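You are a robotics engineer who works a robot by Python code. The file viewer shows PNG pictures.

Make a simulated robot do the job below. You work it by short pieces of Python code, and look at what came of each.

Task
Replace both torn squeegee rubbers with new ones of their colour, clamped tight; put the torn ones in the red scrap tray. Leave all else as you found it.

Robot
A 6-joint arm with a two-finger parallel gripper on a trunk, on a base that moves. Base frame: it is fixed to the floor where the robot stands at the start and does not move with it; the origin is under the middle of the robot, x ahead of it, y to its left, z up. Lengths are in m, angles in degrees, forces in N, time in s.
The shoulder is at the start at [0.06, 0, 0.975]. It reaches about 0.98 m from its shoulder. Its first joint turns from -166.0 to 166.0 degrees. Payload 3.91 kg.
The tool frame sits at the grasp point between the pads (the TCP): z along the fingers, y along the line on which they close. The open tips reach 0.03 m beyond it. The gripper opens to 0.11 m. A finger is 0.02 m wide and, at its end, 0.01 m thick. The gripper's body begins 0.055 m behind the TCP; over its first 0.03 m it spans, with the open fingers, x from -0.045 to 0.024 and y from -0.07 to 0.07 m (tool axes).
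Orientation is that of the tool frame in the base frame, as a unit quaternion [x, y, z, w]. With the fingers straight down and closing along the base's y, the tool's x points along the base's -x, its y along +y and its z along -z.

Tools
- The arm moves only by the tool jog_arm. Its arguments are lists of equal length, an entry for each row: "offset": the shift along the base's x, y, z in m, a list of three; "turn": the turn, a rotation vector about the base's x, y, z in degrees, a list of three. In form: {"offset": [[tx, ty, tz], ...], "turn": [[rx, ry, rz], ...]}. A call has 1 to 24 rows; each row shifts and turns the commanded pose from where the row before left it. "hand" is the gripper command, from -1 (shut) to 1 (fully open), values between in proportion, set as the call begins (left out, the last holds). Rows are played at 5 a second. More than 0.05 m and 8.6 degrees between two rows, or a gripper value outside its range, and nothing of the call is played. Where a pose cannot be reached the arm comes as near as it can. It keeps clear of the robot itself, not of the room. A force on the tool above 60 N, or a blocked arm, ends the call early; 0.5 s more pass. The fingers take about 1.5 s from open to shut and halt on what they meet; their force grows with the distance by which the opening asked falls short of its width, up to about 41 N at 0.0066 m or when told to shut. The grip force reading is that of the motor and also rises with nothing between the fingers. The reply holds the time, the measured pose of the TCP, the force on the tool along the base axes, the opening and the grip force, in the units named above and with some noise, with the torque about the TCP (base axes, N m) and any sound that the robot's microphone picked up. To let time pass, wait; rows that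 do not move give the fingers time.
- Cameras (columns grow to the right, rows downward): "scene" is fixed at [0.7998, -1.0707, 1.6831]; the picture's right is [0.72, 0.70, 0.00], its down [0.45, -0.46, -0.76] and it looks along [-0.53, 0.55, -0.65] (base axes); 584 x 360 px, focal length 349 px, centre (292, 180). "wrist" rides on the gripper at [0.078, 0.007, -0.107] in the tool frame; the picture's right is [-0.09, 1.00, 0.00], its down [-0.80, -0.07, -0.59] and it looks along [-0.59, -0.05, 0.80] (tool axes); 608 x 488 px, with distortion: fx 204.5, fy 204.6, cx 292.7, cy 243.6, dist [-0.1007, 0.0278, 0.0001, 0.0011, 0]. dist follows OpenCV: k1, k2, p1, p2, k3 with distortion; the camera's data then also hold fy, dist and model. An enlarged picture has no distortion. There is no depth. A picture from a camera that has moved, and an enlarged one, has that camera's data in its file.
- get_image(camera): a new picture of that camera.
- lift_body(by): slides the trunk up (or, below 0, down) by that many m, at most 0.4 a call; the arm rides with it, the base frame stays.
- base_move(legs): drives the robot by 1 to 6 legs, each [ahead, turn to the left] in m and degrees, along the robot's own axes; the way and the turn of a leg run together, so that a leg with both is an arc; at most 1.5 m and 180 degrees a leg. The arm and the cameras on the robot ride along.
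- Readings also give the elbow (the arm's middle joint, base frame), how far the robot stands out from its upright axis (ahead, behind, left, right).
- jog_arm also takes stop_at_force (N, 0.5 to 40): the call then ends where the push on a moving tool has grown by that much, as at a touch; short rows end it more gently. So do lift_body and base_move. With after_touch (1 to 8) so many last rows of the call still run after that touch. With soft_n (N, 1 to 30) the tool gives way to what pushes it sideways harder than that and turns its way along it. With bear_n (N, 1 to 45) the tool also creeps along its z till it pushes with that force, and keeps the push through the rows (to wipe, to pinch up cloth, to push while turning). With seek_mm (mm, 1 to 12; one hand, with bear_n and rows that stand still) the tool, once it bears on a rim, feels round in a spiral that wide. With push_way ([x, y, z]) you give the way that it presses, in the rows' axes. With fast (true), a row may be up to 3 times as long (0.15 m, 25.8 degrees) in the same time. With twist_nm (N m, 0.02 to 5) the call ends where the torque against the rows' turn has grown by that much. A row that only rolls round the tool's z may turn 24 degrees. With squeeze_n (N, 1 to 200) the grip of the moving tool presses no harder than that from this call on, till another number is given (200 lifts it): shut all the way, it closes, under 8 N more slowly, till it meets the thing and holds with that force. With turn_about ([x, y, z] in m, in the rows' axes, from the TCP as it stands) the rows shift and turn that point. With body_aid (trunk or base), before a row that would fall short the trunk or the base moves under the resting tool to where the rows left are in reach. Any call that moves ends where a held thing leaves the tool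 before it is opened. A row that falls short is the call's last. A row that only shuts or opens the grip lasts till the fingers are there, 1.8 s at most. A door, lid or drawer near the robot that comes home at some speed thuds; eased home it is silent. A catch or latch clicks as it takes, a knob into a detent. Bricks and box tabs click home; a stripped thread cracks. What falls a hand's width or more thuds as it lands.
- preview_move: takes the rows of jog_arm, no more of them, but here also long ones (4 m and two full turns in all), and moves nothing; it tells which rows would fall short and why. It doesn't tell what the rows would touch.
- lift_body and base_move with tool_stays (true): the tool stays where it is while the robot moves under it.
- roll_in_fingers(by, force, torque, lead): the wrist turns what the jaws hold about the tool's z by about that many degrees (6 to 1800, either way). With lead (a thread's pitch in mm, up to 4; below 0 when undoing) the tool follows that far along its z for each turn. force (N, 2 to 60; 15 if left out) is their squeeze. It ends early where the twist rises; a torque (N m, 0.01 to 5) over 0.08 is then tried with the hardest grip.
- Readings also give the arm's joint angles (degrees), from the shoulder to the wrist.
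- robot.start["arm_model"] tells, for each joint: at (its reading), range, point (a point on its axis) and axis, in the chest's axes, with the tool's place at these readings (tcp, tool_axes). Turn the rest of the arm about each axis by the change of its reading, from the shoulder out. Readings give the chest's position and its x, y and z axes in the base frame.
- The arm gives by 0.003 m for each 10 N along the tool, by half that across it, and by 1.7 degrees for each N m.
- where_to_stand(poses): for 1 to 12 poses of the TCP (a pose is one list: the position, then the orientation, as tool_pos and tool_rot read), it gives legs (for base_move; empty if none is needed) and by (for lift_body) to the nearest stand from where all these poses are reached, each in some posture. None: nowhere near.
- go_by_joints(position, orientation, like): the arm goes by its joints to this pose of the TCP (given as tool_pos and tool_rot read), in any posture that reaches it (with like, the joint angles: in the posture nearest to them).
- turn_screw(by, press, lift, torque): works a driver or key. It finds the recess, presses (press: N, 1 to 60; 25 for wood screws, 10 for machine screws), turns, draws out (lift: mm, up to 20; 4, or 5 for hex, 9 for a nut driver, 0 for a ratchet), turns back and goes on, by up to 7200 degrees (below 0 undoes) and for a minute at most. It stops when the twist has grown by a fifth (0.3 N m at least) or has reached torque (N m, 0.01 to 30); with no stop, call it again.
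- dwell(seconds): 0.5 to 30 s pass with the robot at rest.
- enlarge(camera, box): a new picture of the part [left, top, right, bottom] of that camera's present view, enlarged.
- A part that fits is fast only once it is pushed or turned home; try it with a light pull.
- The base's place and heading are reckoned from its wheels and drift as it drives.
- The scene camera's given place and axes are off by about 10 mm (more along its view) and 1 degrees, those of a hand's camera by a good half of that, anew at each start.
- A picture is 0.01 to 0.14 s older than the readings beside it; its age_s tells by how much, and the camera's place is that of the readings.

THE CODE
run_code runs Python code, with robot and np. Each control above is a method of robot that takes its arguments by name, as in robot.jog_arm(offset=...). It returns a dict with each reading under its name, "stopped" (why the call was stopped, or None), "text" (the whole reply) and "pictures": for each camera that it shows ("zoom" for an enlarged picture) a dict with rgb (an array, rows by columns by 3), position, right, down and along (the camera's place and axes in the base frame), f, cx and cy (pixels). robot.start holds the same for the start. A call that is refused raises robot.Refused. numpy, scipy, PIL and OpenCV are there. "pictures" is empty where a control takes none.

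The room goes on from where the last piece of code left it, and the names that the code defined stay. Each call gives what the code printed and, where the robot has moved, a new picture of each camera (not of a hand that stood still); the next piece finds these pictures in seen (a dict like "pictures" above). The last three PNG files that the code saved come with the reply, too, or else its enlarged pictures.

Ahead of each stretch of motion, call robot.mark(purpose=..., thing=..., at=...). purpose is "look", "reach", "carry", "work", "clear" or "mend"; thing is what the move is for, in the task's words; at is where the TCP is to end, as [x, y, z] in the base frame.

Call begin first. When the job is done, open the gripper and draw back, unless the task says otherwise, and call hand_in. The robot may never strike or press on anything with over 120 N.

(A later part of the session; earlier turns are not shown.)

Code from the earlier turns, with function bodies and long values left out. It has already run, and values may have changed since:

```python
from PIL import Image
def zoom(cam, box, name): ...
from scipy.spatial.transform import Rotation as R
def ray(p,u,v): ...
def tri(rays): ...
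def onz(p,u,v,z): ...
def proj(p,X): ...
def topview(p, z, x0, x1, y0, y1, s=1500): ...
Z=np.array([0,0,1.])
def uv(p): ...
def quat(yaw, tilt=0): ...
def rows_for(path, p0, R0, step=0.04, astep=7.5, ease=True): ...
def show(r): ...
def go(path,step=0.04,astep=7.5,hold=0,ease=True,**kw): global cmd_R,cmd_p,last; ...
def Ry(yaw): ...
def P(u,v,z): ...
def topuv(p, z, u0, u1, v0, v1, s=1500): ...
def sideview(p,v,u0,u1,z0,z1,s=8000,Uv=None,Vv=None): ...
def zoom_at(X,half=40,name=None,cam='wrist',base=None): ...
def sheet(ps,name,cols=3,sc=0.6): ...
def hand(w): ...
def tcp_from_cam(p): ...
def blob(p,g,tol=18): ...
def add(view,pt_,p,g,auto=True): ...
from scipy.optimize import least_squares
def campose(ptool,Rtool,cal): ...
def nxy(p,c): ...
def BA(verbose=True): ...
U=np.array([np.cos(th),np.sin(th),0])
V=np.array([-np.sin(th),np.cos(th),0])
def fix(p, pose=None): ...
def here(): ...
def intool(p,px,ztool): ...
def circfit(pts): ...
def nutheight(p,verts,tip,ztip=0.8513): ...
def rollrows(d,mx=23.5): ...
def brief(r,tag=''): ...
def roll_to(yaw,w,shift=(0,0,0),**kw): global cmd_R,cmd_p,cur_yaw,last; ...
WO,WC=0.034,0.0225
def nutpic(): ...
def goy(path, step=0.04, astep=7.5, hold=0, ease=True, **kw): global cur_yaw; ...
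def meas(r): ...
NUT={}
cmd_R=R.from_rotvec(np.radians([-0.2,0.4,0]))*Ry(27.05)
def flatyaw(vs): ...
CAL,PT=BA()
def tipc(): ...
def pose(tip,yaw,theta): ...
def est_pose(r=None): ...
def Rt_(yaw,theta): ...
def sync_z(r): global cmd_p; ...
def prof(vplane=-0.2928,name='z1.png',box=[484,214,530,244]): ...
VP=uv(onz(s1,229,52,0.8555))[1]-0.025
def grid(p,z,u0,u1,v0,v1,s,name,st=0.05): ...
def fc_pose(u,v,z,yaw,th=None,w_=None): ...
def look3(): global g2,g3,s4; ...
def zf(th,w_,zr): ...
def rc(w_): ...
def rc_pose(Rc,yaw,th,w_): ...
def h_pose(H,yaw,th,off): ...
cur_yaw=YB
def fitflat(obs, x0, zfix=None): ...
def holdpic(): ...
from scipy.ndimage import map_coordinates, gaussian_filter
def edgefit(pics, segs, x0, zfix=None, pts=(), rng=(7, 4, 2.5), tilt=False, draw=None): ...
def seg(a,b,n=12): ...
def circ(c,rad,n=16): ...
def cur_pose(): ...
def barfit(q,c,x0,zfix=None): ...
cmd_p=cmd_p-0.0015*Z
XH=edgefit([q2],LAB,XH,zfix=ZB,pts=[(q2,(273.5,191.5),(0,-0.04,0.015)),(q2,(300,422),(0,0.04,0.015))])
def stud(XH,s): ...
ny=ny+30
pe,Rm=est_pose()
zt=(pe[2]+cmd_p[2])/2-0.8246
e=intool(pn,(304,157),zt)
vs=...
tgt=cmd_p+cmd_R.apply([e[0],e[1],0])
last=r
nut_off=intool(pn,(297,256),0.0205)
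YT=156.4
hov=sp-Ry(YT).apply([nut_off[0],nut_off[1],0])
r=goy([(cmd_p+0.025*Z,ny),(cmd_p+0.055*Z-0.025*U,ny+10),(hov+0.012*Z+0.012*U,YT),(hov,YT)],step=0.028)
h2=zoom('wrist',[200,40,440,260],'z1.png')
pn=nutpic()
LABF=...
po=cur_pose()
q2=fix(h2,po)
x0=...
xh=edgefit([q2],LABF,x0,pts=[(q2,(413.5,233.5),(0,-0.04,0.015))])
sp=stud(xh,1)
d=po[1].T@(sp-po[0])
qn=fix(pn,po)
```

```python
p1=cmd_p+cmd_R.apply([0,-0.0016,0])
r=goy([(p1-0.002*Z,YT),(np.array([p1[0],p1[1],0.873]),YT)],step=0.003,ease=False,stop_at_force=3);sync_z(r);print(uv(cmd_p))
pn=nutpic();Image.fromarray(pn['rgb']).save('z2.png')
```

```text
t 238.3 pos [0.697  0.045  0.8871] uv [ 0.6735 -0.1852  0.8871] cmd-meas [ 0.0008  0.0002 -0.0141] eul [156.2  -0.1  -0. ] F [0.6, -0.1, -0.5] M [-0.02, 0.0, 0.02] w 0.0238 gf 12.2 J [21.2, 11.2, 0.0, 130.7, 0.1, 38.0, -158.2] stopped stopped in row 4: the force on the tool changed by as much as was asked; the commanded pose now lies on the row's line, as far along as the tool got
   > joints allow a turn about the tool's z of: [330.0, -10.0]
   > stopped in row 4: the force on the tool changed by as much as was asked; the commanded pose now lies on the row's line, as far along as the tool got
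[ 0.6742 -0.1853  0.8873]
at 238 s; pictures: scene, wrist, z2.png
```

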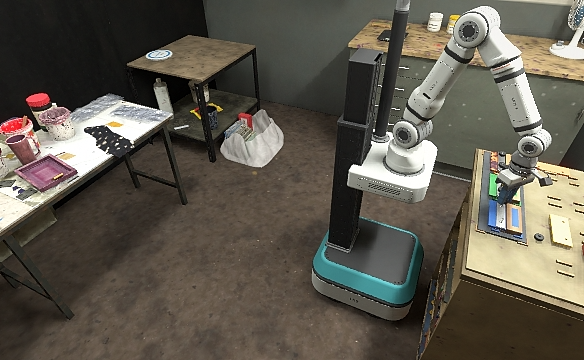

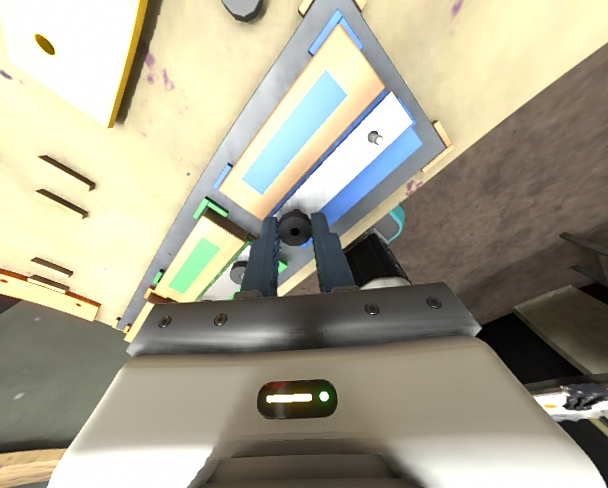

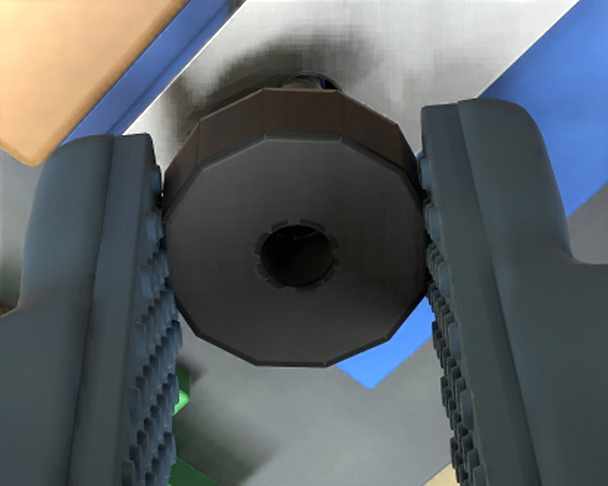

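```python
def stud_in_tool(XH0,s,box=[200,30,450,260],z=None):
    h=robot.enlarge(camera='wrist',box=box)['pictures']['zoom']
    po=cur_pose();q=fix(h,po)
    xh=edgefit([q],LABF,XH0,rng=(14,7,3),zfix=z)
    d=po[1].T@(stud(xh,s)-po[0]);print('stud in tool',d)
    return d,xh
d,xh=stud_in_tool(xh,1)
```

```text
uv [ 0.6743 -0.2263  0.8389] yaw-YAW 0.09 tilt [] n 56 med px 0.11
stud in tool [0.0007 0.0008 0.0334]
at 238 s; pictures: 314_zoom.png
```

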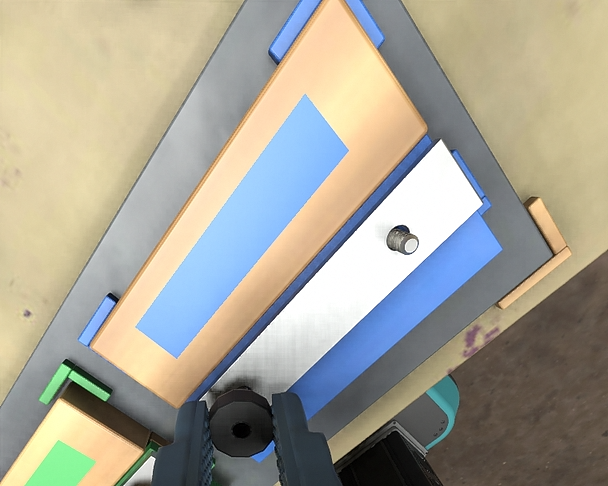

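```python
p1=cmd_p+cmd_R.apply([0,0.0006,0])
r=goy([(p1-0.0005*Z,YT),(np.array([p1[0],p1[1],0.873]),YT)],step=0.0025,ease=False,stop_at_force=6);sync_z(r);print(uv(cmd_p))
pn=nutpic();Image.fromarray(pn['rgb']).save('z2.png')
```

```text
t 240.3 pos [0.6977 0.0438 0.8769] uv [ 0.6737 -0.1866  0.8769] cmd-meas [-0.0002  0.0008 -0.0039] eul [156.2  -0.1  -0. ] F [0.5, -0.4, 0.9] M [-0.02, -0.01, -0.01] w 0.0238 gf 11.9 J [21.2, 12.4, 0.0, 131.2, 0.1, 36.3, -158.3] stopped stopped in row 6: the force on the tool changed by as much as was asked; the commanded pose now lies on the row's line, as far along as the tool got
   > joints allow a turn about the tool's z of: [330.0, -10.0]
   > stopped in row 6: the force on the tool changed by as much as was asked; the commanded pose now lies on the row's line, as far along as the tool got
[ 0.6738 -0.1857  0.8775]
at 240 s; pictures: scene, wrist, z2.png
```

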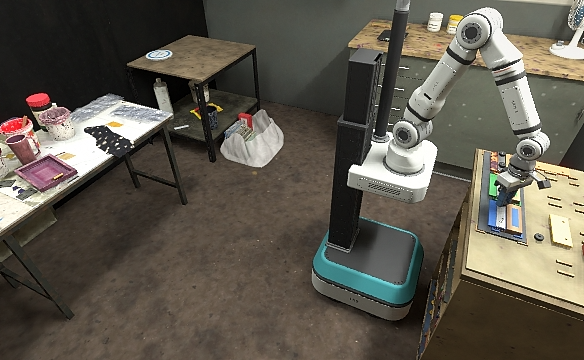

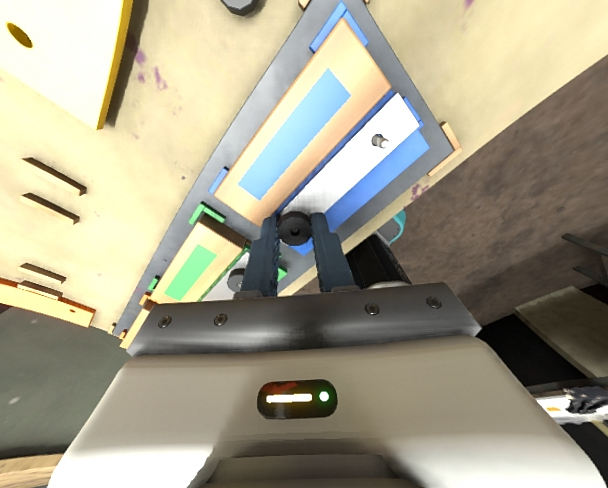

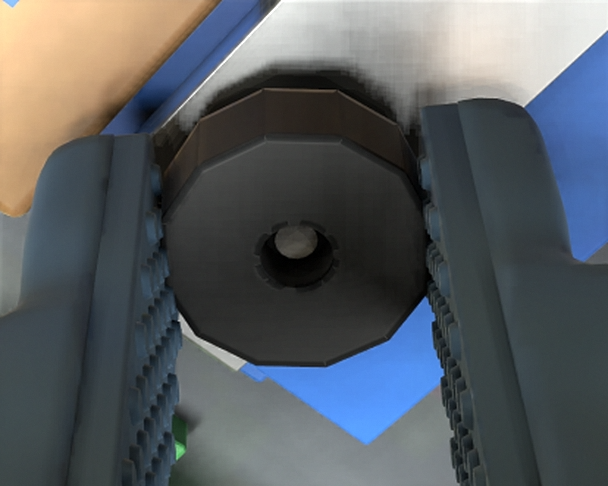

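```python
robot.mark(purpose="work", thing="second thumb nut of the blue squeegee", at=list(cmd_p-0.004*Z))
def yaw_of(r):
    e=(R.from_quat(r['tool_rot'])*R.from_quat([0,1,0,0]).inv()).as_euler('zyx',degrees=True)[0];return e
def tight_stroke(y1,w_,tw=0.15):
    global cur_yaw,cmd_R
    y0=cur_yaw
    r=roll_to(y1,w_,twist_nm=tw)
    if r['stopped']:
        y=yaw_of(r);y=y+360*np.round(((y0+y1)/2-y)/360);cur_yaw=y;cmd_R=Ry(y)
    brief(r,'turn to %.1f'%cur_yaw);return r
r=goy([(cmd_p-0.001*Z,YT)])
pics=[]
r=tight_stroke(YT-300,0.0215);pics.append(nutpic())
for i in range(2):
    if r['stopped']:break
    r=roll_to(YT,WO,(0,0,-0.0011));brief(r,'back')
    r=tight_stroke(YT-300,0.0215);pics.append(nutpic())
sheet(pics,'z1.png',cols=3,sc=0.7)
```

```text
t 240.6 pos [0.6977 0.0438 0.8769] uv [ 0.6737 -0.1866  0.8769] cmd-meas [-0.0002  0.0008 -0.0004] eul [156.2  -0.1  -0. ] F [-2.7, 2.1, 3.7] M [0.04, 0.05, 0.03] w 0.0238 gf 11.9 J [21.2, 12.5, 0.0, 131.2, 0.2, 36.3, -158.3] stopped None
   > joints allow a turn about the tool's z of: [330.0, -10.0]
turn to -143.6 t 244.0 uv [ 0.6733 -0.186   0.8756] F [0.0, -0.1, 0.4] M [-0.02, 0.07, 0.01] w 0.0238 gf 12.3 j7 141.5 
back t 248.0 uv [ 0.674  -0.1859  0.8739] F [-0.8, 0.7, -0.1] M [-0.03, -0.02, -0.04] w 0.0338 gf 0.1 j7 -158.0 
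turn to -143.6 t 251.8 uv [ 0.6736 -0.1862  0.8734] F [0.0, -0.3, 0.4] M [0.05, 0.09, -0.06] w 0.0249 gf 19.3 j7 142.0 
back t 255.5 uv [ 0.6733 -0.1865  0.8734] F [-0.4, -0.5, 1.5] M [0.04, -0.01, 0.01] w 0.0339 gf 0.1 j7 -158.0 
turn to -143.6 t 259.6 uv [ 0.6731 -0.187   0.8732] F [0.1, 0.2, 1.0] M [0.05, 0.02, 0.0] w 0.025 gf 19.4 j7 141.6
at 260 s; pictures: scene, wrist, z1.png
```

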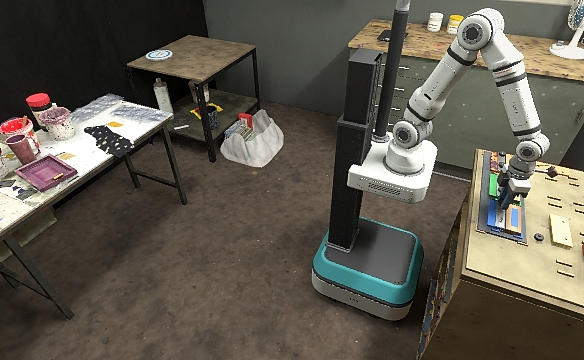

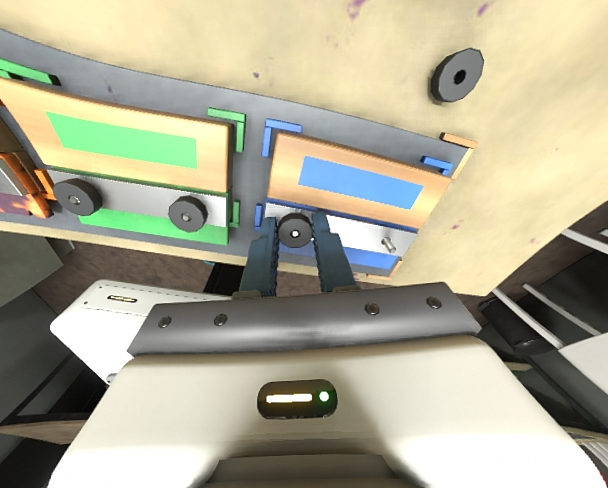

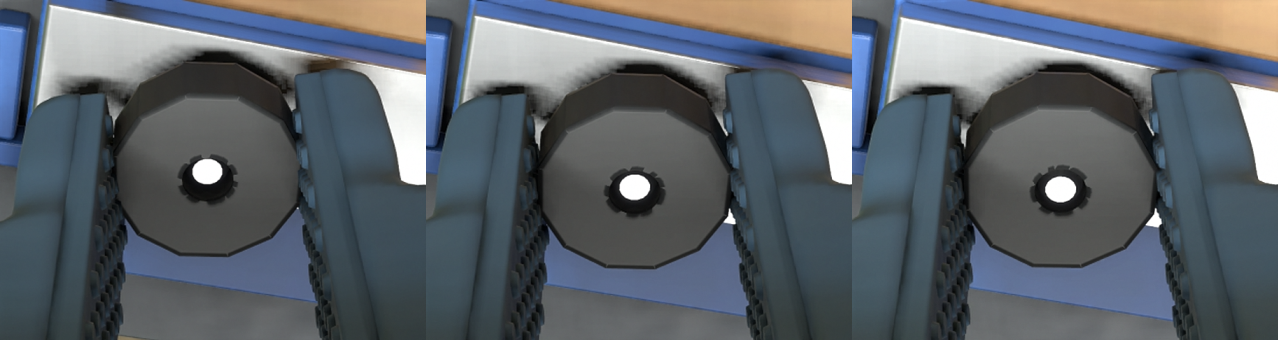

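```python
pics=[]
for i in range(3):
    r=roll_to(YT,WO,(0,0,-0.0009));brief(r,'back')
    r=tight_stroke(YT-300,0.018);pics.append(nutpic())
    if r['stopped']:break
show(r)
sheet(pics,'z1.png',cols=3,sc=0.7)
```

```text
back t 263.4 uv [ 0.6738 -0.1865  0.8732] F [0.0, -0.1, 0.1] M [0.03, -0.04, 0.01] w 0.0338 gf 0.0 j7 -158.0 
turn to -143.6 t 267.3 uv [ 0.6742 -0.1854  0.8712] F [-0.8, -0.9, 0.3] M [-0.06, -0.02, 0.01] w 0.0233 gf 31.8 j7 142.1 
back t 270.9 uv [ 0.6752 -0.186   0.873 ] F [0.8, 0.5, 0.2] M [-0.02, -0.02, 0.0] w 0.0342 gf 0.0 j7 -157.8 
turn to -96.8 t 274.6 uv [ 0.6731 -0.186   0.8717] F [-1.5, 1.2, 0.7] M [-0.01, 0.02, -0.11] w 0.0239 gf 38.0 j7 94.7 stopped in row 14: the torque grew by the amount asked; the commanded pose is now the measured one
t 274.6 pos [0.6969 0.0441 0.8717] uv [ 0.6731 -0.186   0.8717] cmd-meas [0.0006 0.0005 0.0008] eul [-96.8   0.2   0.1] F [-1.5, 1.2, 0.7] M [-0.01, 0.02, -0.11] w 0.0239 gf 38.0 J [21.2, 13.3, 0.0, 131.3, 0.2, 35.7, 94.7] stopped stopped in row 14: the torque grew by the amount asked; the commanded pose is now the measured one
   > joints allow a turn about the tool's z of: [70.0, -260.0]
   > stopped in row 14: the torque grew by the amount asked; the commanded pose is now the measured one
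at 275 s; pictures: scene, wrist, z1.png
```

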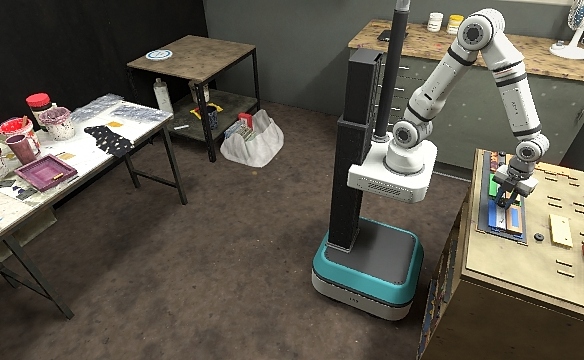

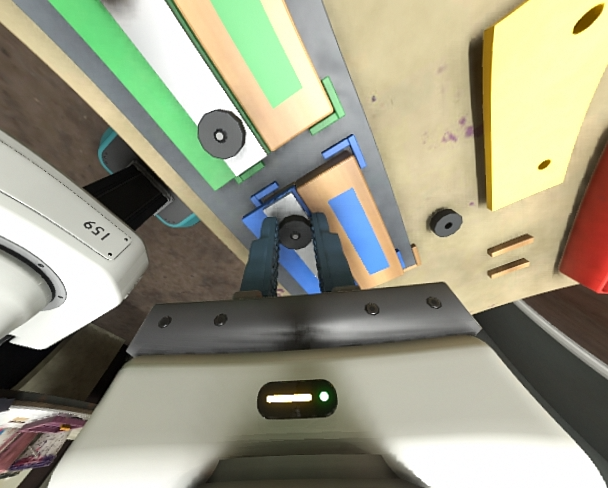

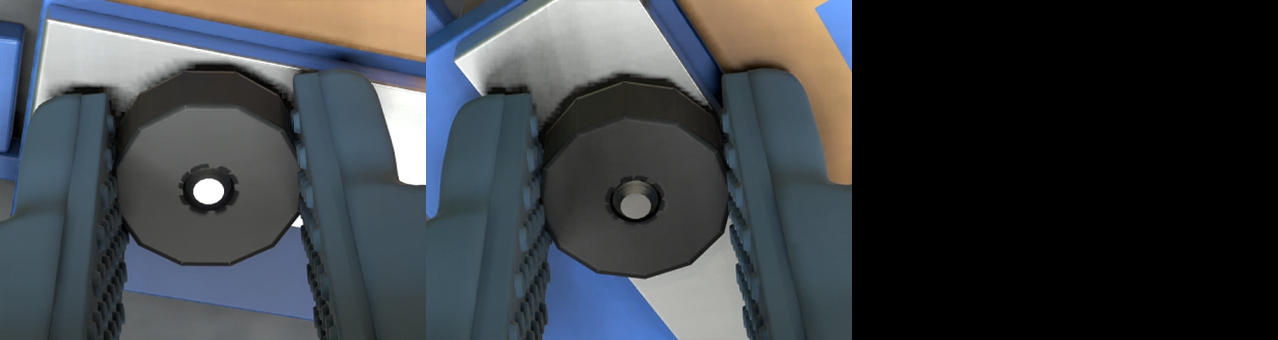

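```python
cmd_p=0.5*(cmd_p+est_pose()[0])
def snug(n=6,d=4,lim=0.7):
    global cur_yaw,cmd_R,last
    for i in range(n):
        r=robot.jog_arm(offset=[[0,0,0]],turn=[[0,0,-d]],hand=-1);cur_yaw-=d;cmd_R=Ry(cur_yaw);last=r
        print(round(cur_yaw,1),round(yaw_of(r),1),'M',r['moment'],'F',r['contact_force'],'w',r['grip_width'],r['gripper_force'],[l for l in r['text'].split('\n') if 'sound' in l or 'heard' in l])
        if r['moment'][2]>lim:break
    return r
r=snug(4,4)
pn=nutpic();Image.fromarray(pn['rgb']).save('z1.png')
```

```text
-100.8 -99.8 M [0.15, 0.05, 0.2] F [0.4, 1.7, 0.1] w 0.0239 37.6 []
-104.8 -103.7 M [0.02, 0.02, 0.33] F [-0.2, 3.9, 0.6] w 0.0239 37.4 []
-108.8 -107.6 M [0.04, -0.01, 0.38] F [-1.2, 4.9, 1.1] w 0.0239 37.5 []
-112.8 -111.5 M [0.0, 0.02, 0.39] F [0.3, 4.1, 0.7] w 0.0239 37.8 []
at 277 s; pictures: scene, wrist, z1.png
```

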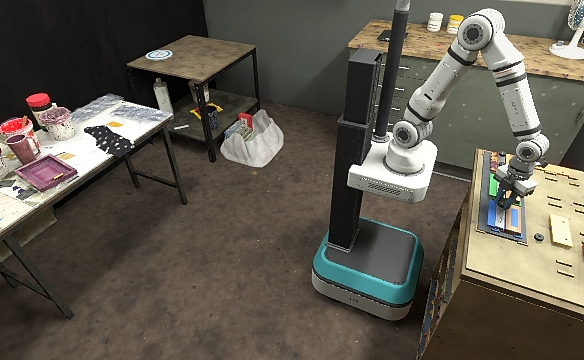

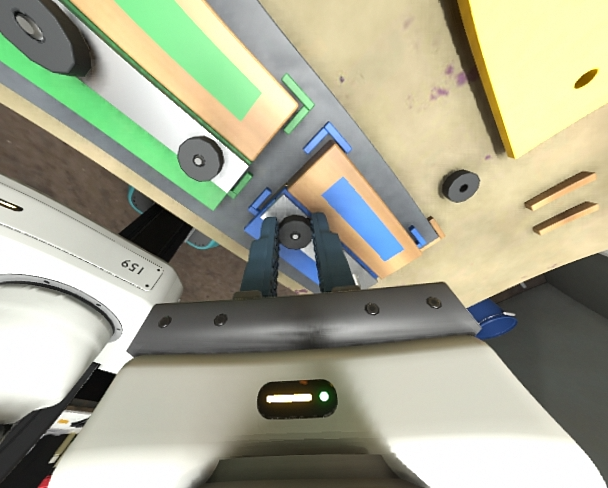

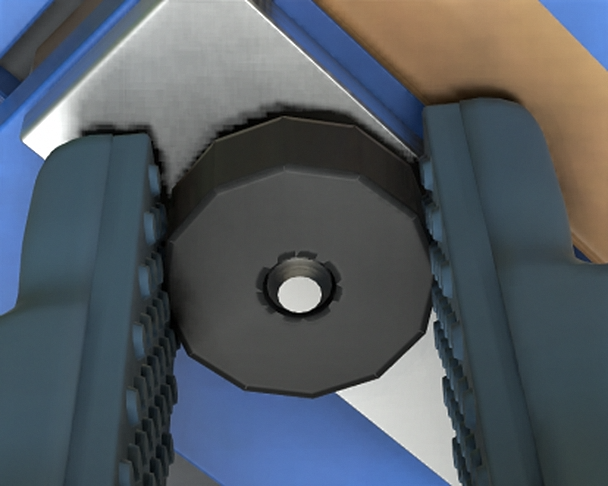

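```python
def nutangle(p=None,z=0.0185):
    # angle (mod 30) of the flats in the tool frame, from the outline of the top face
    p=p or nutpic();q=fix(p,(np.zeros(3),np.eye(3)));im=gaussian_filter(p['rgb'].astype(float).mean(2),0.8)
    def poly(x,t):
        a=np.radians(x[3]);rr=0.0130*np.cos(np.pi/12)/np.cos((t-a+np.pi/12)%(np.pi/6)-np.pi/12)
        return rr
    t=np.radians(np.arange(125,236,1.5));pts=[]
    for tt in t:
        rr=np.arange(0.0095,0.017,0.00003);X=np.c_[rr*np.cos(tt),rr*np.sin(tt),np.full(len(rr),z)]
        px=np.array([proj(q,x_) for x_ in X[::10]]);px=np.c_[np.interp(rr,rr[::10],px[:,0]),np.interp(rr,rr[::10],px[:,1])]
        pf=map_coordinates(im,[px[:,1]-.5,px[:,0]-.5],order=1);g=pf[6:]-pf[:-6];i=np.argmax(g)+3
        pts.append(X[i,:2])
    pts=np.array(pts);best=None
    for a0 in (0,10,20):
        def res(x):
            d=pts-x[:2];return (np.linalg.norm(d,axis=1)-poly([0,0,0,x[2]],np.arctan2(d[:,1],d[:,0])))/1e-4
        s=least_squares(res,[0,0,a0],x_scale=[1e-3,1e-3,5],loss='soft_l1')
        if best is None or s.cost<best.cost:best=s
    return round((best.x[2]+15)%30-15,1),best.x[:2].round(4),round(best.cost,1)
print(nutangle(pics[0]),nutangle(pics[1]),nutangle(pn))
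for i in range(3):
    r=snug(1,5);print(nutangle())
```

```text
(np.float64(7.0), array([0.0004, 0.0001]), np.float64(1.4)) (np.float64(14.6), array([-0.0015,  0.0001]), np.float64(0.7)) (np.float64(14.7), array([-0.0016,  0.0001]), np.float64(0.8))
-117.8 -116.7 M [0.0, -0.03, 0.39] F [1.0, 2.8, 0.2] w 0.0239 38.0 []
(np.float64(14.6), array([-0.0016,  0.0001]), np.float64(0.8))
-122.8 -121.4 M [-0.02, -0.04, 0.5] F [1.6, 4.9, 0.4] w 0.0239 37.8 []
(np.float64(14.5), array([-0.0016,  0.0001]), np.float64(0.6))
-127.8 -126.7 M [0.12, -0.11, 0.43] F [2.3, 2.2, -1.1] w 0.0242 38.0 []
(np.float64(14.3), array([-0.0015,  0.0001]), np.float64(0.8))
at 278 s; pictures: scene, wrist, 345_zoom.png, 347_zoom.png, 349_zoom.png
```

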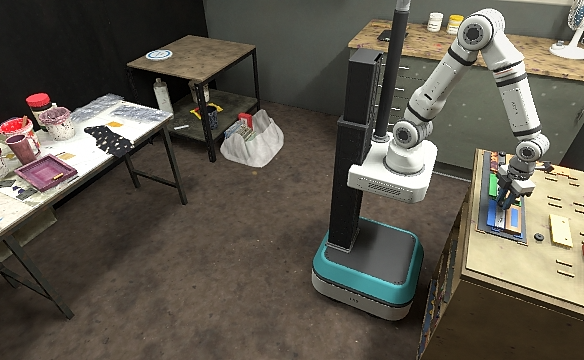

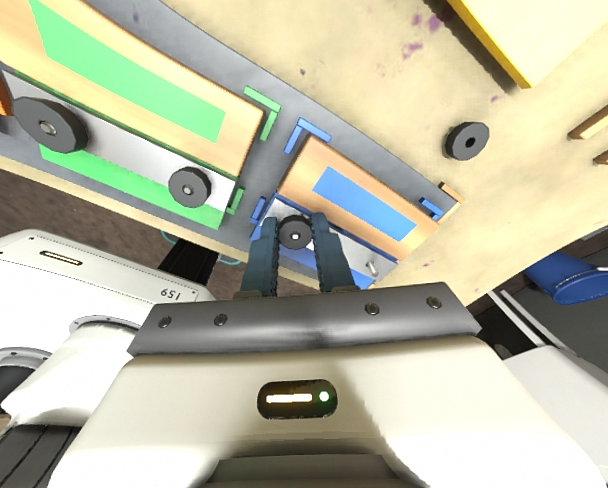

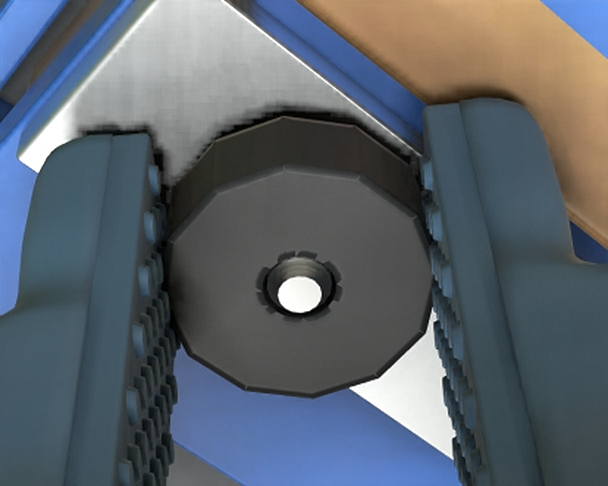

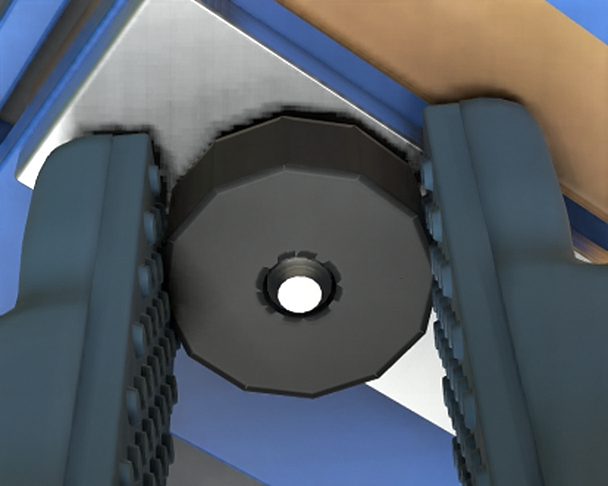

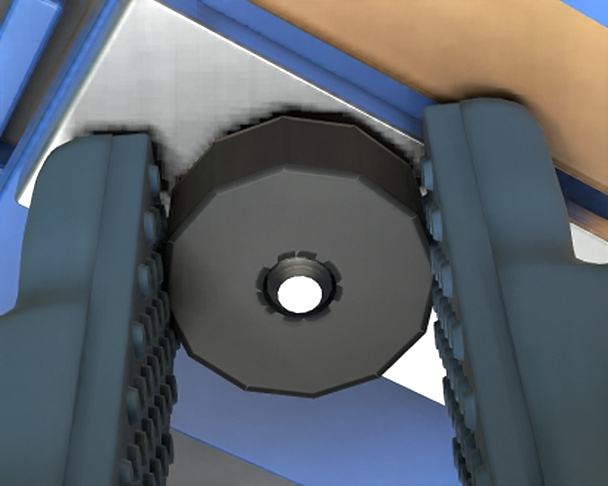

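```python
print(last['text'])
BF_FINAL=nutpic()
robot.mark(purpose="clear", thing="second thumb nut of the blue squeegee", at=list(cmd_p+0.03*Z))
r=robot.jog_arm(offset=[[0,0,0]],turn=[[0,0,1]],hand=hand(0.038));cur_yaw+=1;cmd_R=Ry(cur_yaw);last=r;show(r)
```

```text
time_s: 278.3
tool_pos: [0.6979, 0.0452, 0.8718]
tool_rot: [0.894, 0.449, 0.001, -0.002]
contact_force: [2.3, 2.2, -1.1]
moment: [0.12, -0.11, 0.43]
grip_width: 0.0242
gripper_force: 38.0
joint angles: [21.2, 13.2, 0.0, 131.3, 0.6, 35.5, 124.2]
elbow: [0.4533, 0.0516, 1.3585]
joints allow a turn about the tool's z of: [40.0, -290.0]
trunk travel left (down, up): [-0.4, 0.21]
robot x, y, heading: [0.2685, 0.0392, 19.3]
stands out: [0.504, 0.26, 0.263, 0.263]
chest position: [0.268, 0.0372, 0.9745]
chest axes: [[0.944, 0.33, -0.0004], [-0.33, 0.944, 0.0], [0.0003, 0.0001, 1.0]]
t 279.0 pos [0.6978 0.0439 0.8714] uv [ 0.6738 -0.1865  0.8714] cmd-meas [-0.0007  0.0002  0.0004] eul [-126.8    0.     0.3] F [-1.0, -0.5, -0.4] M [0.01, 0.01, 0.0] w 0.0379 gf 0.1 J [21.3, 13.2, 0.0, 131.4, 0.6, 35.5, 124.2] stopped None
   > joints allow a turn about the tool's z of: [40.0, -290.0]
at 279 s; pictures: scene, wrist, 351_zoom.png
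```

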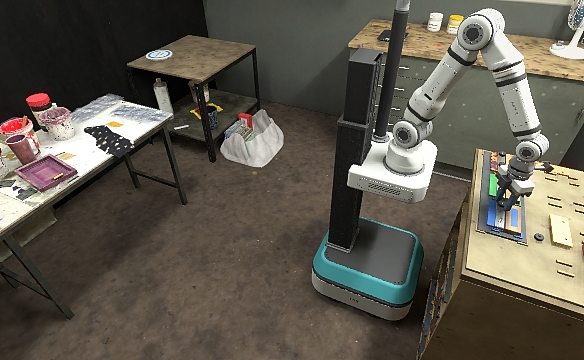

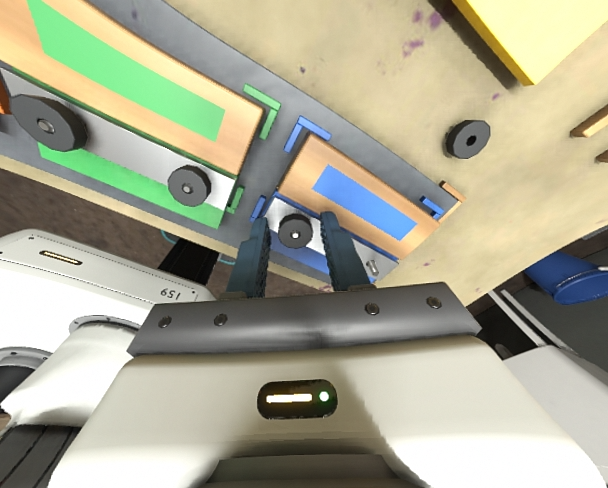

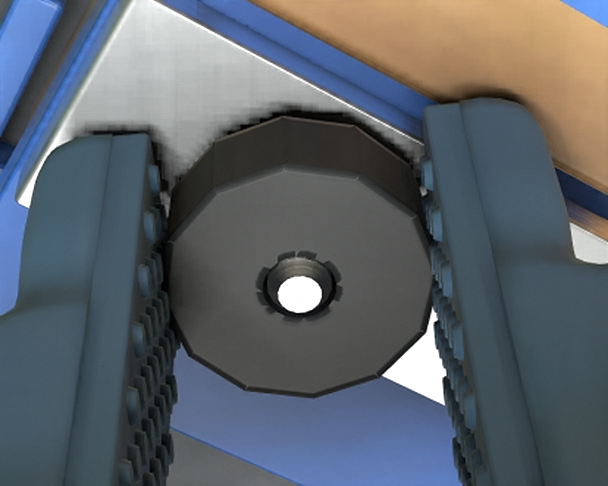

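```python
KNOWN=('time_s','tool_pos','tool_rot','contact_force','moment','grip_width','gripper_force','joint angles','elbow','trunk travel','robot x, y','stands out','chest ','joints allow','mean force','stopped in row')
def extra(r): return [l for l in r['text'].split('\n') if not l.startswith(KNOWN)]
def brief(r,tag=''):
    print(tag,'t',r['time_s'],'uv',uv(np.array(r['tool_pos'])),'F',r['contact_force'],'M',r['moment'],'w',r['grip_width'],'gf',r['gripper_force'],'j7',r['joint angles'][-1],r['stopped'] or '',extra(r) or '')
cmd_R=R.from_rotvec(np.radians([0.15,0.1,0]))*cmd_R
np_,ny=NUT['bn']
robot.mark(purpose="reach", thing="first thumb nut of the blue squeegee", at=list(np_))
r=goy([(cmd_p+0.022*Z,cur_yaw),(cmd_p+0.03*Z+0.02*U-0.012*V,cur_yaw+25),(np_+0.046*Z-0.012*U+0.008*V,ny-10),(np_+0.02*Z,ny)],step=0.025,astep=17,fast=True)
pn=nutpic();Image.fromarray(pn['rgb']).save('z1.png')
```

```text
t 281.9 pos [0.8322 0.0042 0.8615] uv [ 0.7879 -0.2679  0.8615] cmd-meas [-0.0002  0.0009  0.0016] eul [27.4  0.1  0.2] F [-0.5, 0.5, 0.5] M [0.01, -0.02, -0.01] w 0.0379 gf 0.0 J [25.2, 28.8, 0.0, 107.0, 0.3, 44.3, -33.6] stopped None
   > joints allow a turn about the tool's z of: [200.0, -140.0]
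at 282 s; pictures: scene, wrist, z1.png
```

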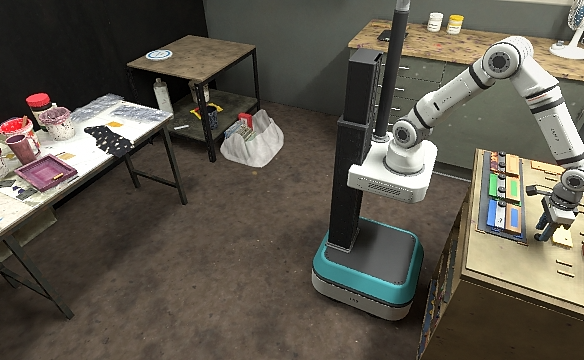

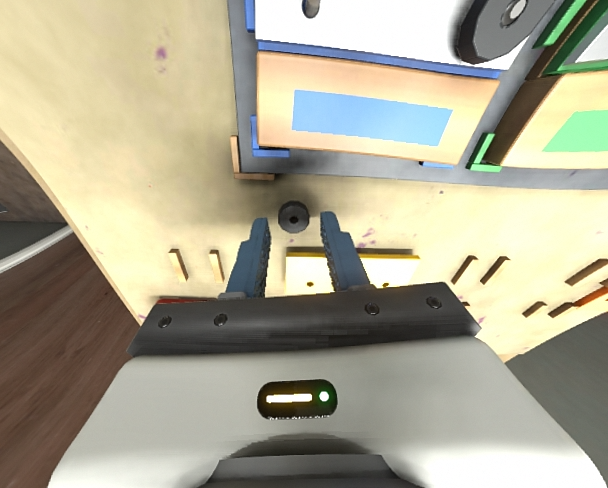

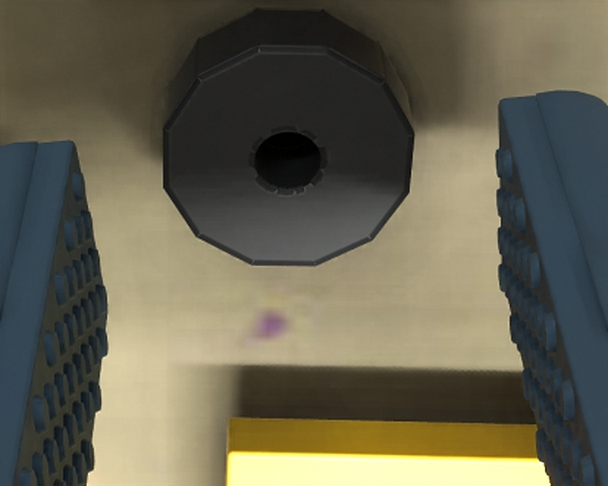

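```python
def nut_in_tool(p,verts,rad=0.01305):
    c,rr=circfit([intool(p,v,0.03) for v in verts]);zc=-0.107+CAL[5]
    z=zc+(0.03-zc)*rad/rr;vs=[intool(p,v,z) for v in verts];fy,c,rr=flatyaw(vs);return np.array([*c,z]),fy
pe,Rm=est_pose();zt=(pe[2]*2+cmd_p[2])/3-0.8246
print(nut_in_tool(pn,[(259,45),(326,47),(384,78),(414,131),(409,190),(374,240),(316,265),(253,265),(197,236),(164,186),(164,127),(198,77)]),zt)
e=intool(pn,(288,160),zt);print(e)
tgt=cmd_p+cmd_R.apply([e[0],e[1],0]);tgt[2]=cmd_p[2]-(zt-0.0195)
r=goy([(tgt,ny)],step=0.01)
r=robot.jog_arm(offset=[[0,0,0]],turn=[[0,0,0]],hand=hand(0.0215));last=r;show(r)
pn=nutpic();Image.fromarray(pn['rgb']).save('z2.png')
hl=zoom('wrist',[230,0,520,200],'z3.png')
```

```text
(array([ 0.0003, -0.0004,  0.0389]), np.float64(7.307098074586839)) 0.03825403573285757
[ 0.0007 -0.0004  0.0383]
t 283.0 pos [0.8313 0.0044 0.8436] uv [ 0.7871 -0.2674  0.8436] cmd-meas [ 0.0002 -0.      0.0007] eul [27.3  0.1  0.2] F [0.0, -0.7, -0.5] M [-0.03, 0.01, -0.03] w 0.0379 gf 0.0 J [25.2, 30.6, 0.0, 107.7, 0.3, 41.8, -33.5] stopped None
   > joints allow a turn about the tool's z of: [200.0, -140.0]
t 284.3 pos [0.83   0.004  0.8447] uv [ 0.7858 -0.2674  0.8447] cmd-meas [ 0.0015  0.0004 -0.0004] eul [27.4 -0.1  0. ] F [0.3, 1.1, 0.5] M [0.01, 0.01, 0.02] w 0.0251 gf 19.6 J [25.2, 30.4, 0.0, 108.1, 0.0, 41.4, -33.3] stopped None
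   > mean force: [-0.13, 0.22, 0.53]
   > joints allow a turn about the tool's z of: [200.0, -140.0]
at 284 s; pictures: scene, wrist, z2.png, z3.png
```

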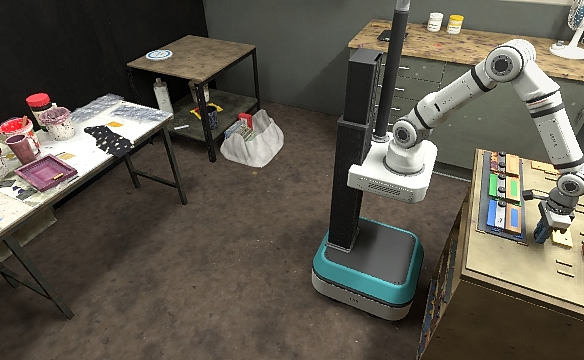

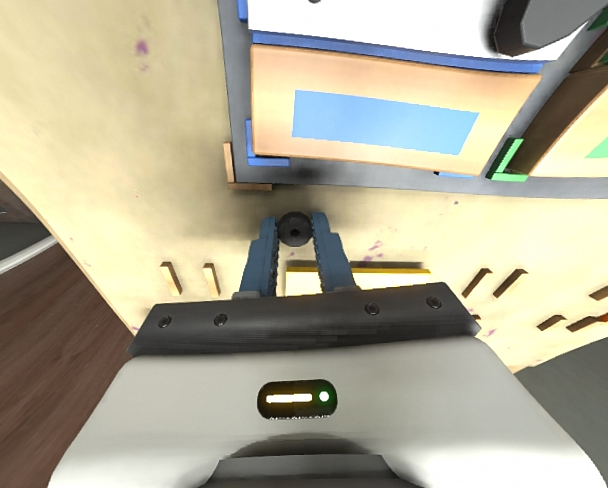

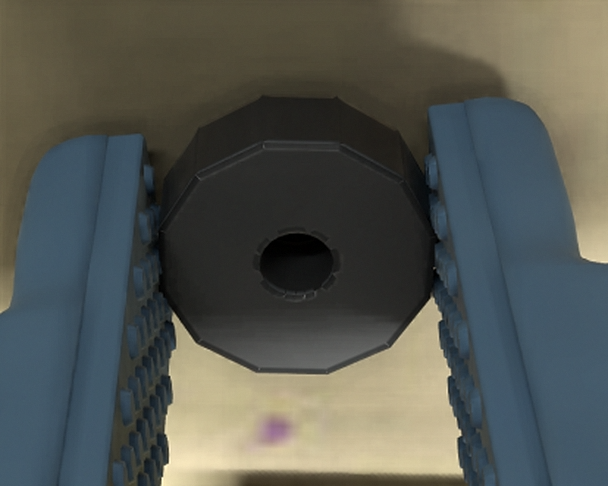

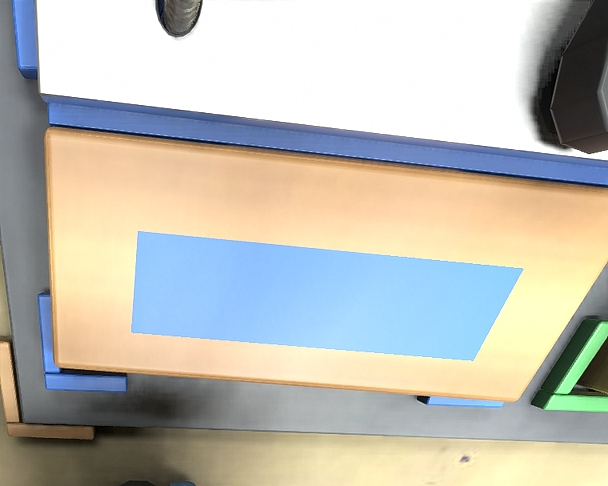

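```python
nut_off=intool(pn,(297,263),0.0198);print(nut_off)
po=cur_pose();q2=fix(hl,po)
x0=fitflat([(q2,(138,231),(0.0312,-0.045,0)),(q2,(131,333),(0.0511,-0.045,0)),(q2,(523,268),(0.0312,0.045,0)),(q2,(473,360),(0.0511,0.045,0))],XH)
xh=edgefit([q2],LABF,x0,tilt=True)
XH=edgefit([q2],LABF,x0)
print(uv(stud(XH,-1)),uv(stud(XH,1)))
s4=prof(VP,'z3.png')
```

```text
[0.0004 0.0001 0.0198]
fit uv [ 0.6714 -0.2262  0.8389] yaw-YAW -1.76 rms px 0.28
uv [ 0.6715 -0.2262  0.8395] yaw-YAW -1.86 tilt [-0.4  -0.11] n 56 med px 0.09
uv [ 0.6715 -0.2262  0.8393] yaw-YAW -1.85 tilt [] n 56 med px 0.14
[ 0.6702 -0.2662  0.8543] [ 0.6728 -0.1862  0.8543]
at 284 s; pictures: z3.png
```

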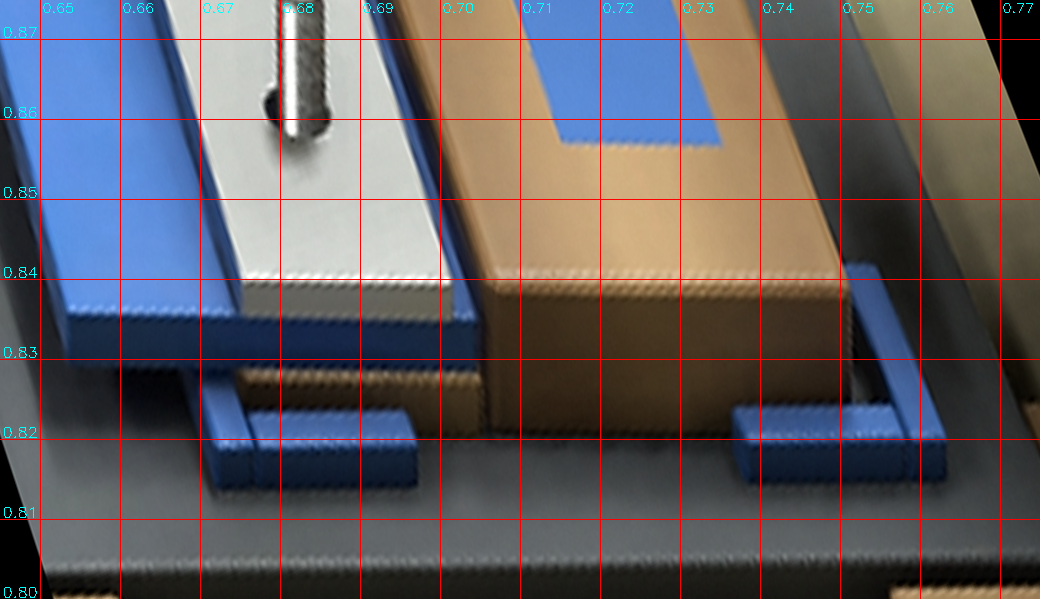

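```python
sp=stud(XH,-1);YT=147.3
hov=sp-Ry(YT).apply([nut_off[0],nut_off[1],0]);hov[2]=0.8915
robot.mark(purpose="carry", thing="first thumb nut of the blue squeegee", at=list(hov-0.016*Z))
r=goy([(cmd_p+0.025*Z,ny),(cmd_p+0.056*Z-0.022*U,ny+30),(hov+0.014*Z+0.008*U,YT-5),(hov+0.008*Z,YT),(hov,YT)],step=0.022,astep=14,fast=True,hold=1)
LABN=[seg((.0312,-.043,0),(.0312,.0,0),14),seg((.0511,-.043,0),(.0511,.04,0),20),seg((.033,-.045,0),(.049,-.045,0),10),seg((.036,.045,0),(.049,.045,0),6)]
def stud_in_tool(XH0,s,box,segs,z=None):
    h=robot.enlarge(camera='wrist',box=box)['pictures']['zoom']
    po=cur_pose();q=fix(h,po)
    xh=edgefit([q],segs,XH0,rng=(12,6,3),zfix=z,draw='z1.png')
    d=po[1].T@(stud(xh,s)-po[0]);print('stud in tool',d,'nut',nut_off,'cmd-meas',po[1].T@(cmd_p-est_pose()[0]))
    return d,xh
d,xh=stud_in_tool(XH,-1,[170,130,370,300],LABN)
pn=nutpic();Image.fromarray(pn['rgb']).save('z2.png')
```

```text
t 287.2 pos [ 0.7196 -0.0339  0.8895] uv [ 0.669  -0.2671  0.8895] cmd-meas [0.0005 0.0015 0.002 ] eul [147.5   0.   -0.1] F [-0.8, -0.3, 0.6] M [0.0, -0.02, 0.04] w 0.0251 gf 20.4 J [31.9, 14.5, 0.0, 125.0, -0.1, 40.4, -160.1] stopped None
   > joints allow a turn about the tool's z of: [330.0, -10.0]
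uv [ 0.672  -0.227   0.8394] yaw-YAW -1.81 tilt [] n 50 med px 0.08
stud in tool [0.0013 0.0001 0.0367] nut [0.0004 0.0001 0.0198] cmd-meas [-0.0003 -0.0009 -0.0007]
at 287 s; pictures: scene, wrist, z1.png, z2.png
```

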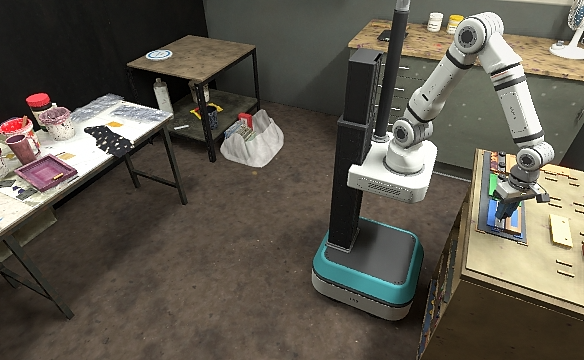

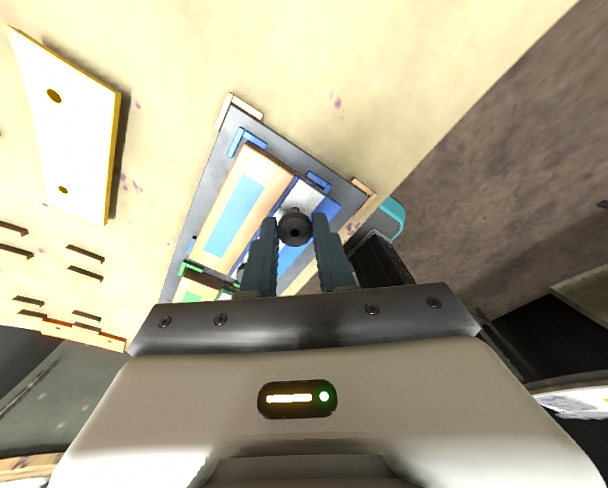

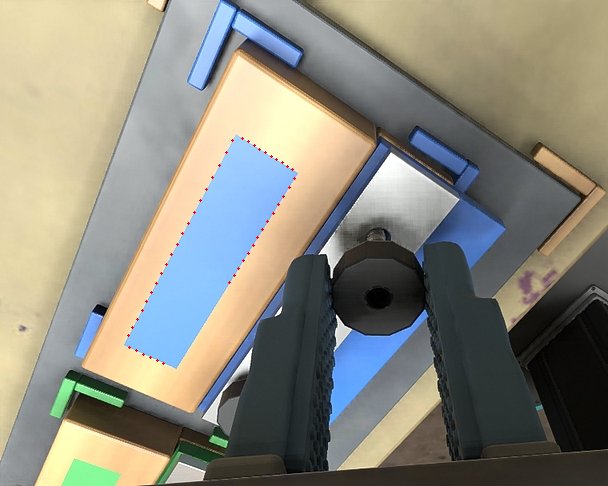

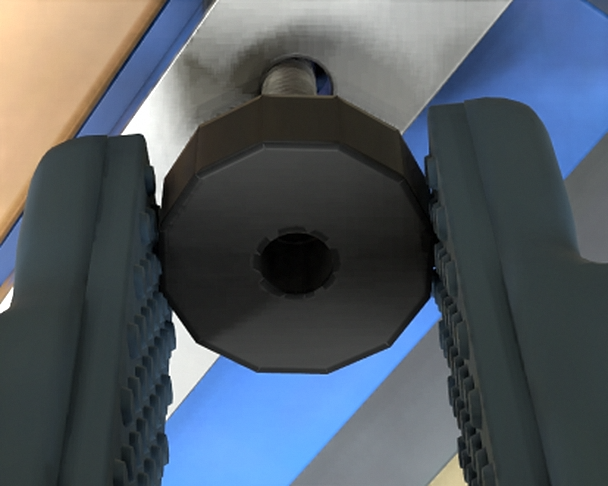

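```python
p1=cmd_p+cmd_R.apply([0.0008,0.0002,0])
r=goy([(p1-0.002*Z,YT),(np.array([p1[0],p1[1],0.872]),YT)],step=0.003,ease=False,stop_at_force=6);sync_z(r);print(uv(cmd_p))
pn=nutpic();Image.fromarray(pn['rgb']).save('z2.png')
```

```text
t 289.4 pos [ 0.7212 -0.0328  0.8753] uv [ 0.6709 -0.2666  0.8753] cmd-meas [-0.0005 -0.0002 -0.0033] eul [147.5   0.   -0. ] F [0.1, -1.1, 1.4] M [0.05, -0.01, 0.04] w 0.0251 gf 20.0 J [31.9, 16.3, 0.0, 125.5, 0.1, 38.1, -160.2] stopped stopped in row 7: the force on the tool changed by as much as was asked; the commanded pose now lies on the row's line, as far along as the tool got
   > joints allow a turn about the tool's z of: [330.0, -10.0]
   > stopped in row 7: the force on the tool changed by as much as was asked; the commanded pose now lies on the row's line, as far along as the tool got
[ 0.6703 -0.2666  0.8756]
at 289 s; pictures: scene, wrist, z2.png
```

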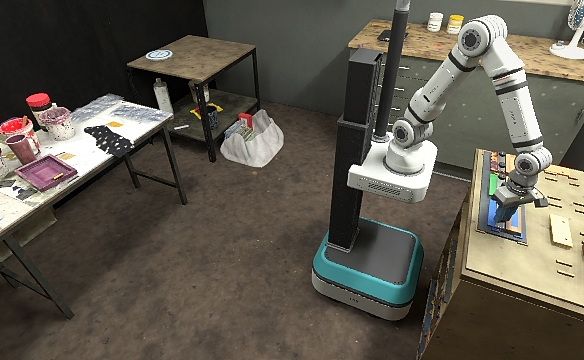

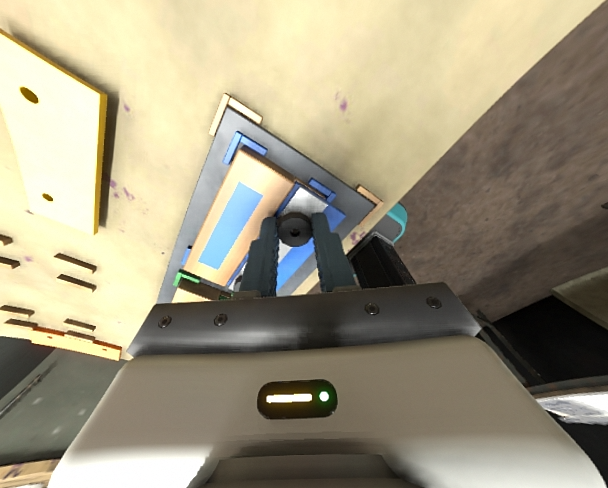

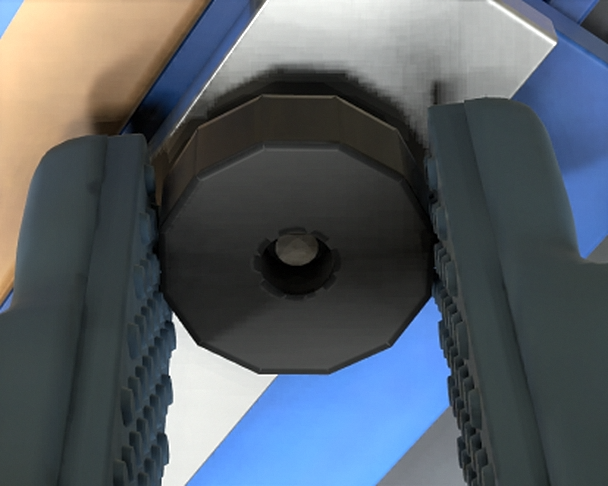

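```python
def screw_down(YT):
    pics=[]
    goy([(cmd_p-0.0008*Z,YT)])
    r=tight_stroke(YT-300,0.0215);pics.append(nutpic())
    for i in range(4):
        if r['stopped']:break
        r=roll_to(YT,WO,(0,0,-0.0009));brief(r,'back')
        r=tight_stroke(YT-300 if i<3 else YT-240,0.0215 if i<3 else 0.017,tw=0.2);pics.append(nutpic())
    sheet(pics,'z1.png',cols=3,sc=0.7)
    return r
robot.mark(purpose="work", thing="first thumb nut of the blue squeegee", at=list(cmd_p-0.004*Z))
r=screw_down(YT);print(nutangle())
```

```text
t 289.7 pos [ 0.7211 -0.0328  0.8753] uv [ 0.6708 -0.2666  0.8753] cmd-meas [-0.0004 -0.0002 -0.0005] eul [147.5   0.   -0. ] F [0.1, 0.0, 2.6] M [0.05, -0.02, 0.01] w 0.0251 gf 19.7 J [31.9, 16.3, 0.0, 125.5, 0.1, 38.1, -160.2] stopped None
   > joints allow a turn about the tool's z of: [330.0, -10.0]
turn to -152.7 t 293.2 uv [ 0.6703 -0.2653  0.8749] F [-1.4, 0.0, 0.8] M [-0.04, 0.04, 0.06] w 0.0251 gf 19.5 j7 139.4  
back t 297.0 uv [ 0.6702 -0.2653  0.8744] F [-0.5, 0.3, 0.1] M [-0.01, -0.04, 0.02] w 0.0338 gf 0.0 j7 -160.7  
turn to -152.7 t 300.8 uv [ 0.6699 -0.2671  0.8738] F [0.9, 0.2, -0.3] M [-0.04, -0.01, 0.03] w 0.0236 gf 11.9 j7 139.6  
back t 304.5 uv [ 0.6703 -0.2664  0.8724] F [-0.6, 0.3, 0.0] M [-0.01, 0.01, 0.01] w 0.0335 gf 0.0 j7 -159.9  
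turn to -152.7 t 308.4 uv [ 0.6715 -0.2657  0.8715] F [0.0, 0.7, -0.1] M [-0.06, 0.0, 0.01] w 0.0248 gf 19.6 j7 139.6  
back t 312.5 uv [ 0.6694 -0.2657  0.8722] F [0.2, 0.0, 0.7] M [0.01, -0.01, 0.03] w 0.0337 gf 0.1 j7 -160.4  
turn to -152.7 t 317.2 uv [ 0.6705 -0.2646  0.8717] F [0.2, 0.3, -0.6] M [-0.05, -0.01, 0.0] w 0.0248 gf 22.1 j7 139.9  
back t 321.0 uv [ 0.6716 -0.2659  0.8718] F [0.1, -0.2, 1.1] M [-0.01, -0.01, 0.0] w 0.0337 gf 0.0 j7 -160.2  
turn to -92.7 t 324.5 uv [ 0.6689 -0.2664  0.8721] F [-0.5, 1.2, 0.0] M [-0.06, 0.04, 0.11] w 0.0231 gf 40.8 j7 80.0  
(np.float64(7.1), array([0.0011, 0.0001]), np.float64(1.3))
at 324 s; pictures: scene, wrist, z1.png
```

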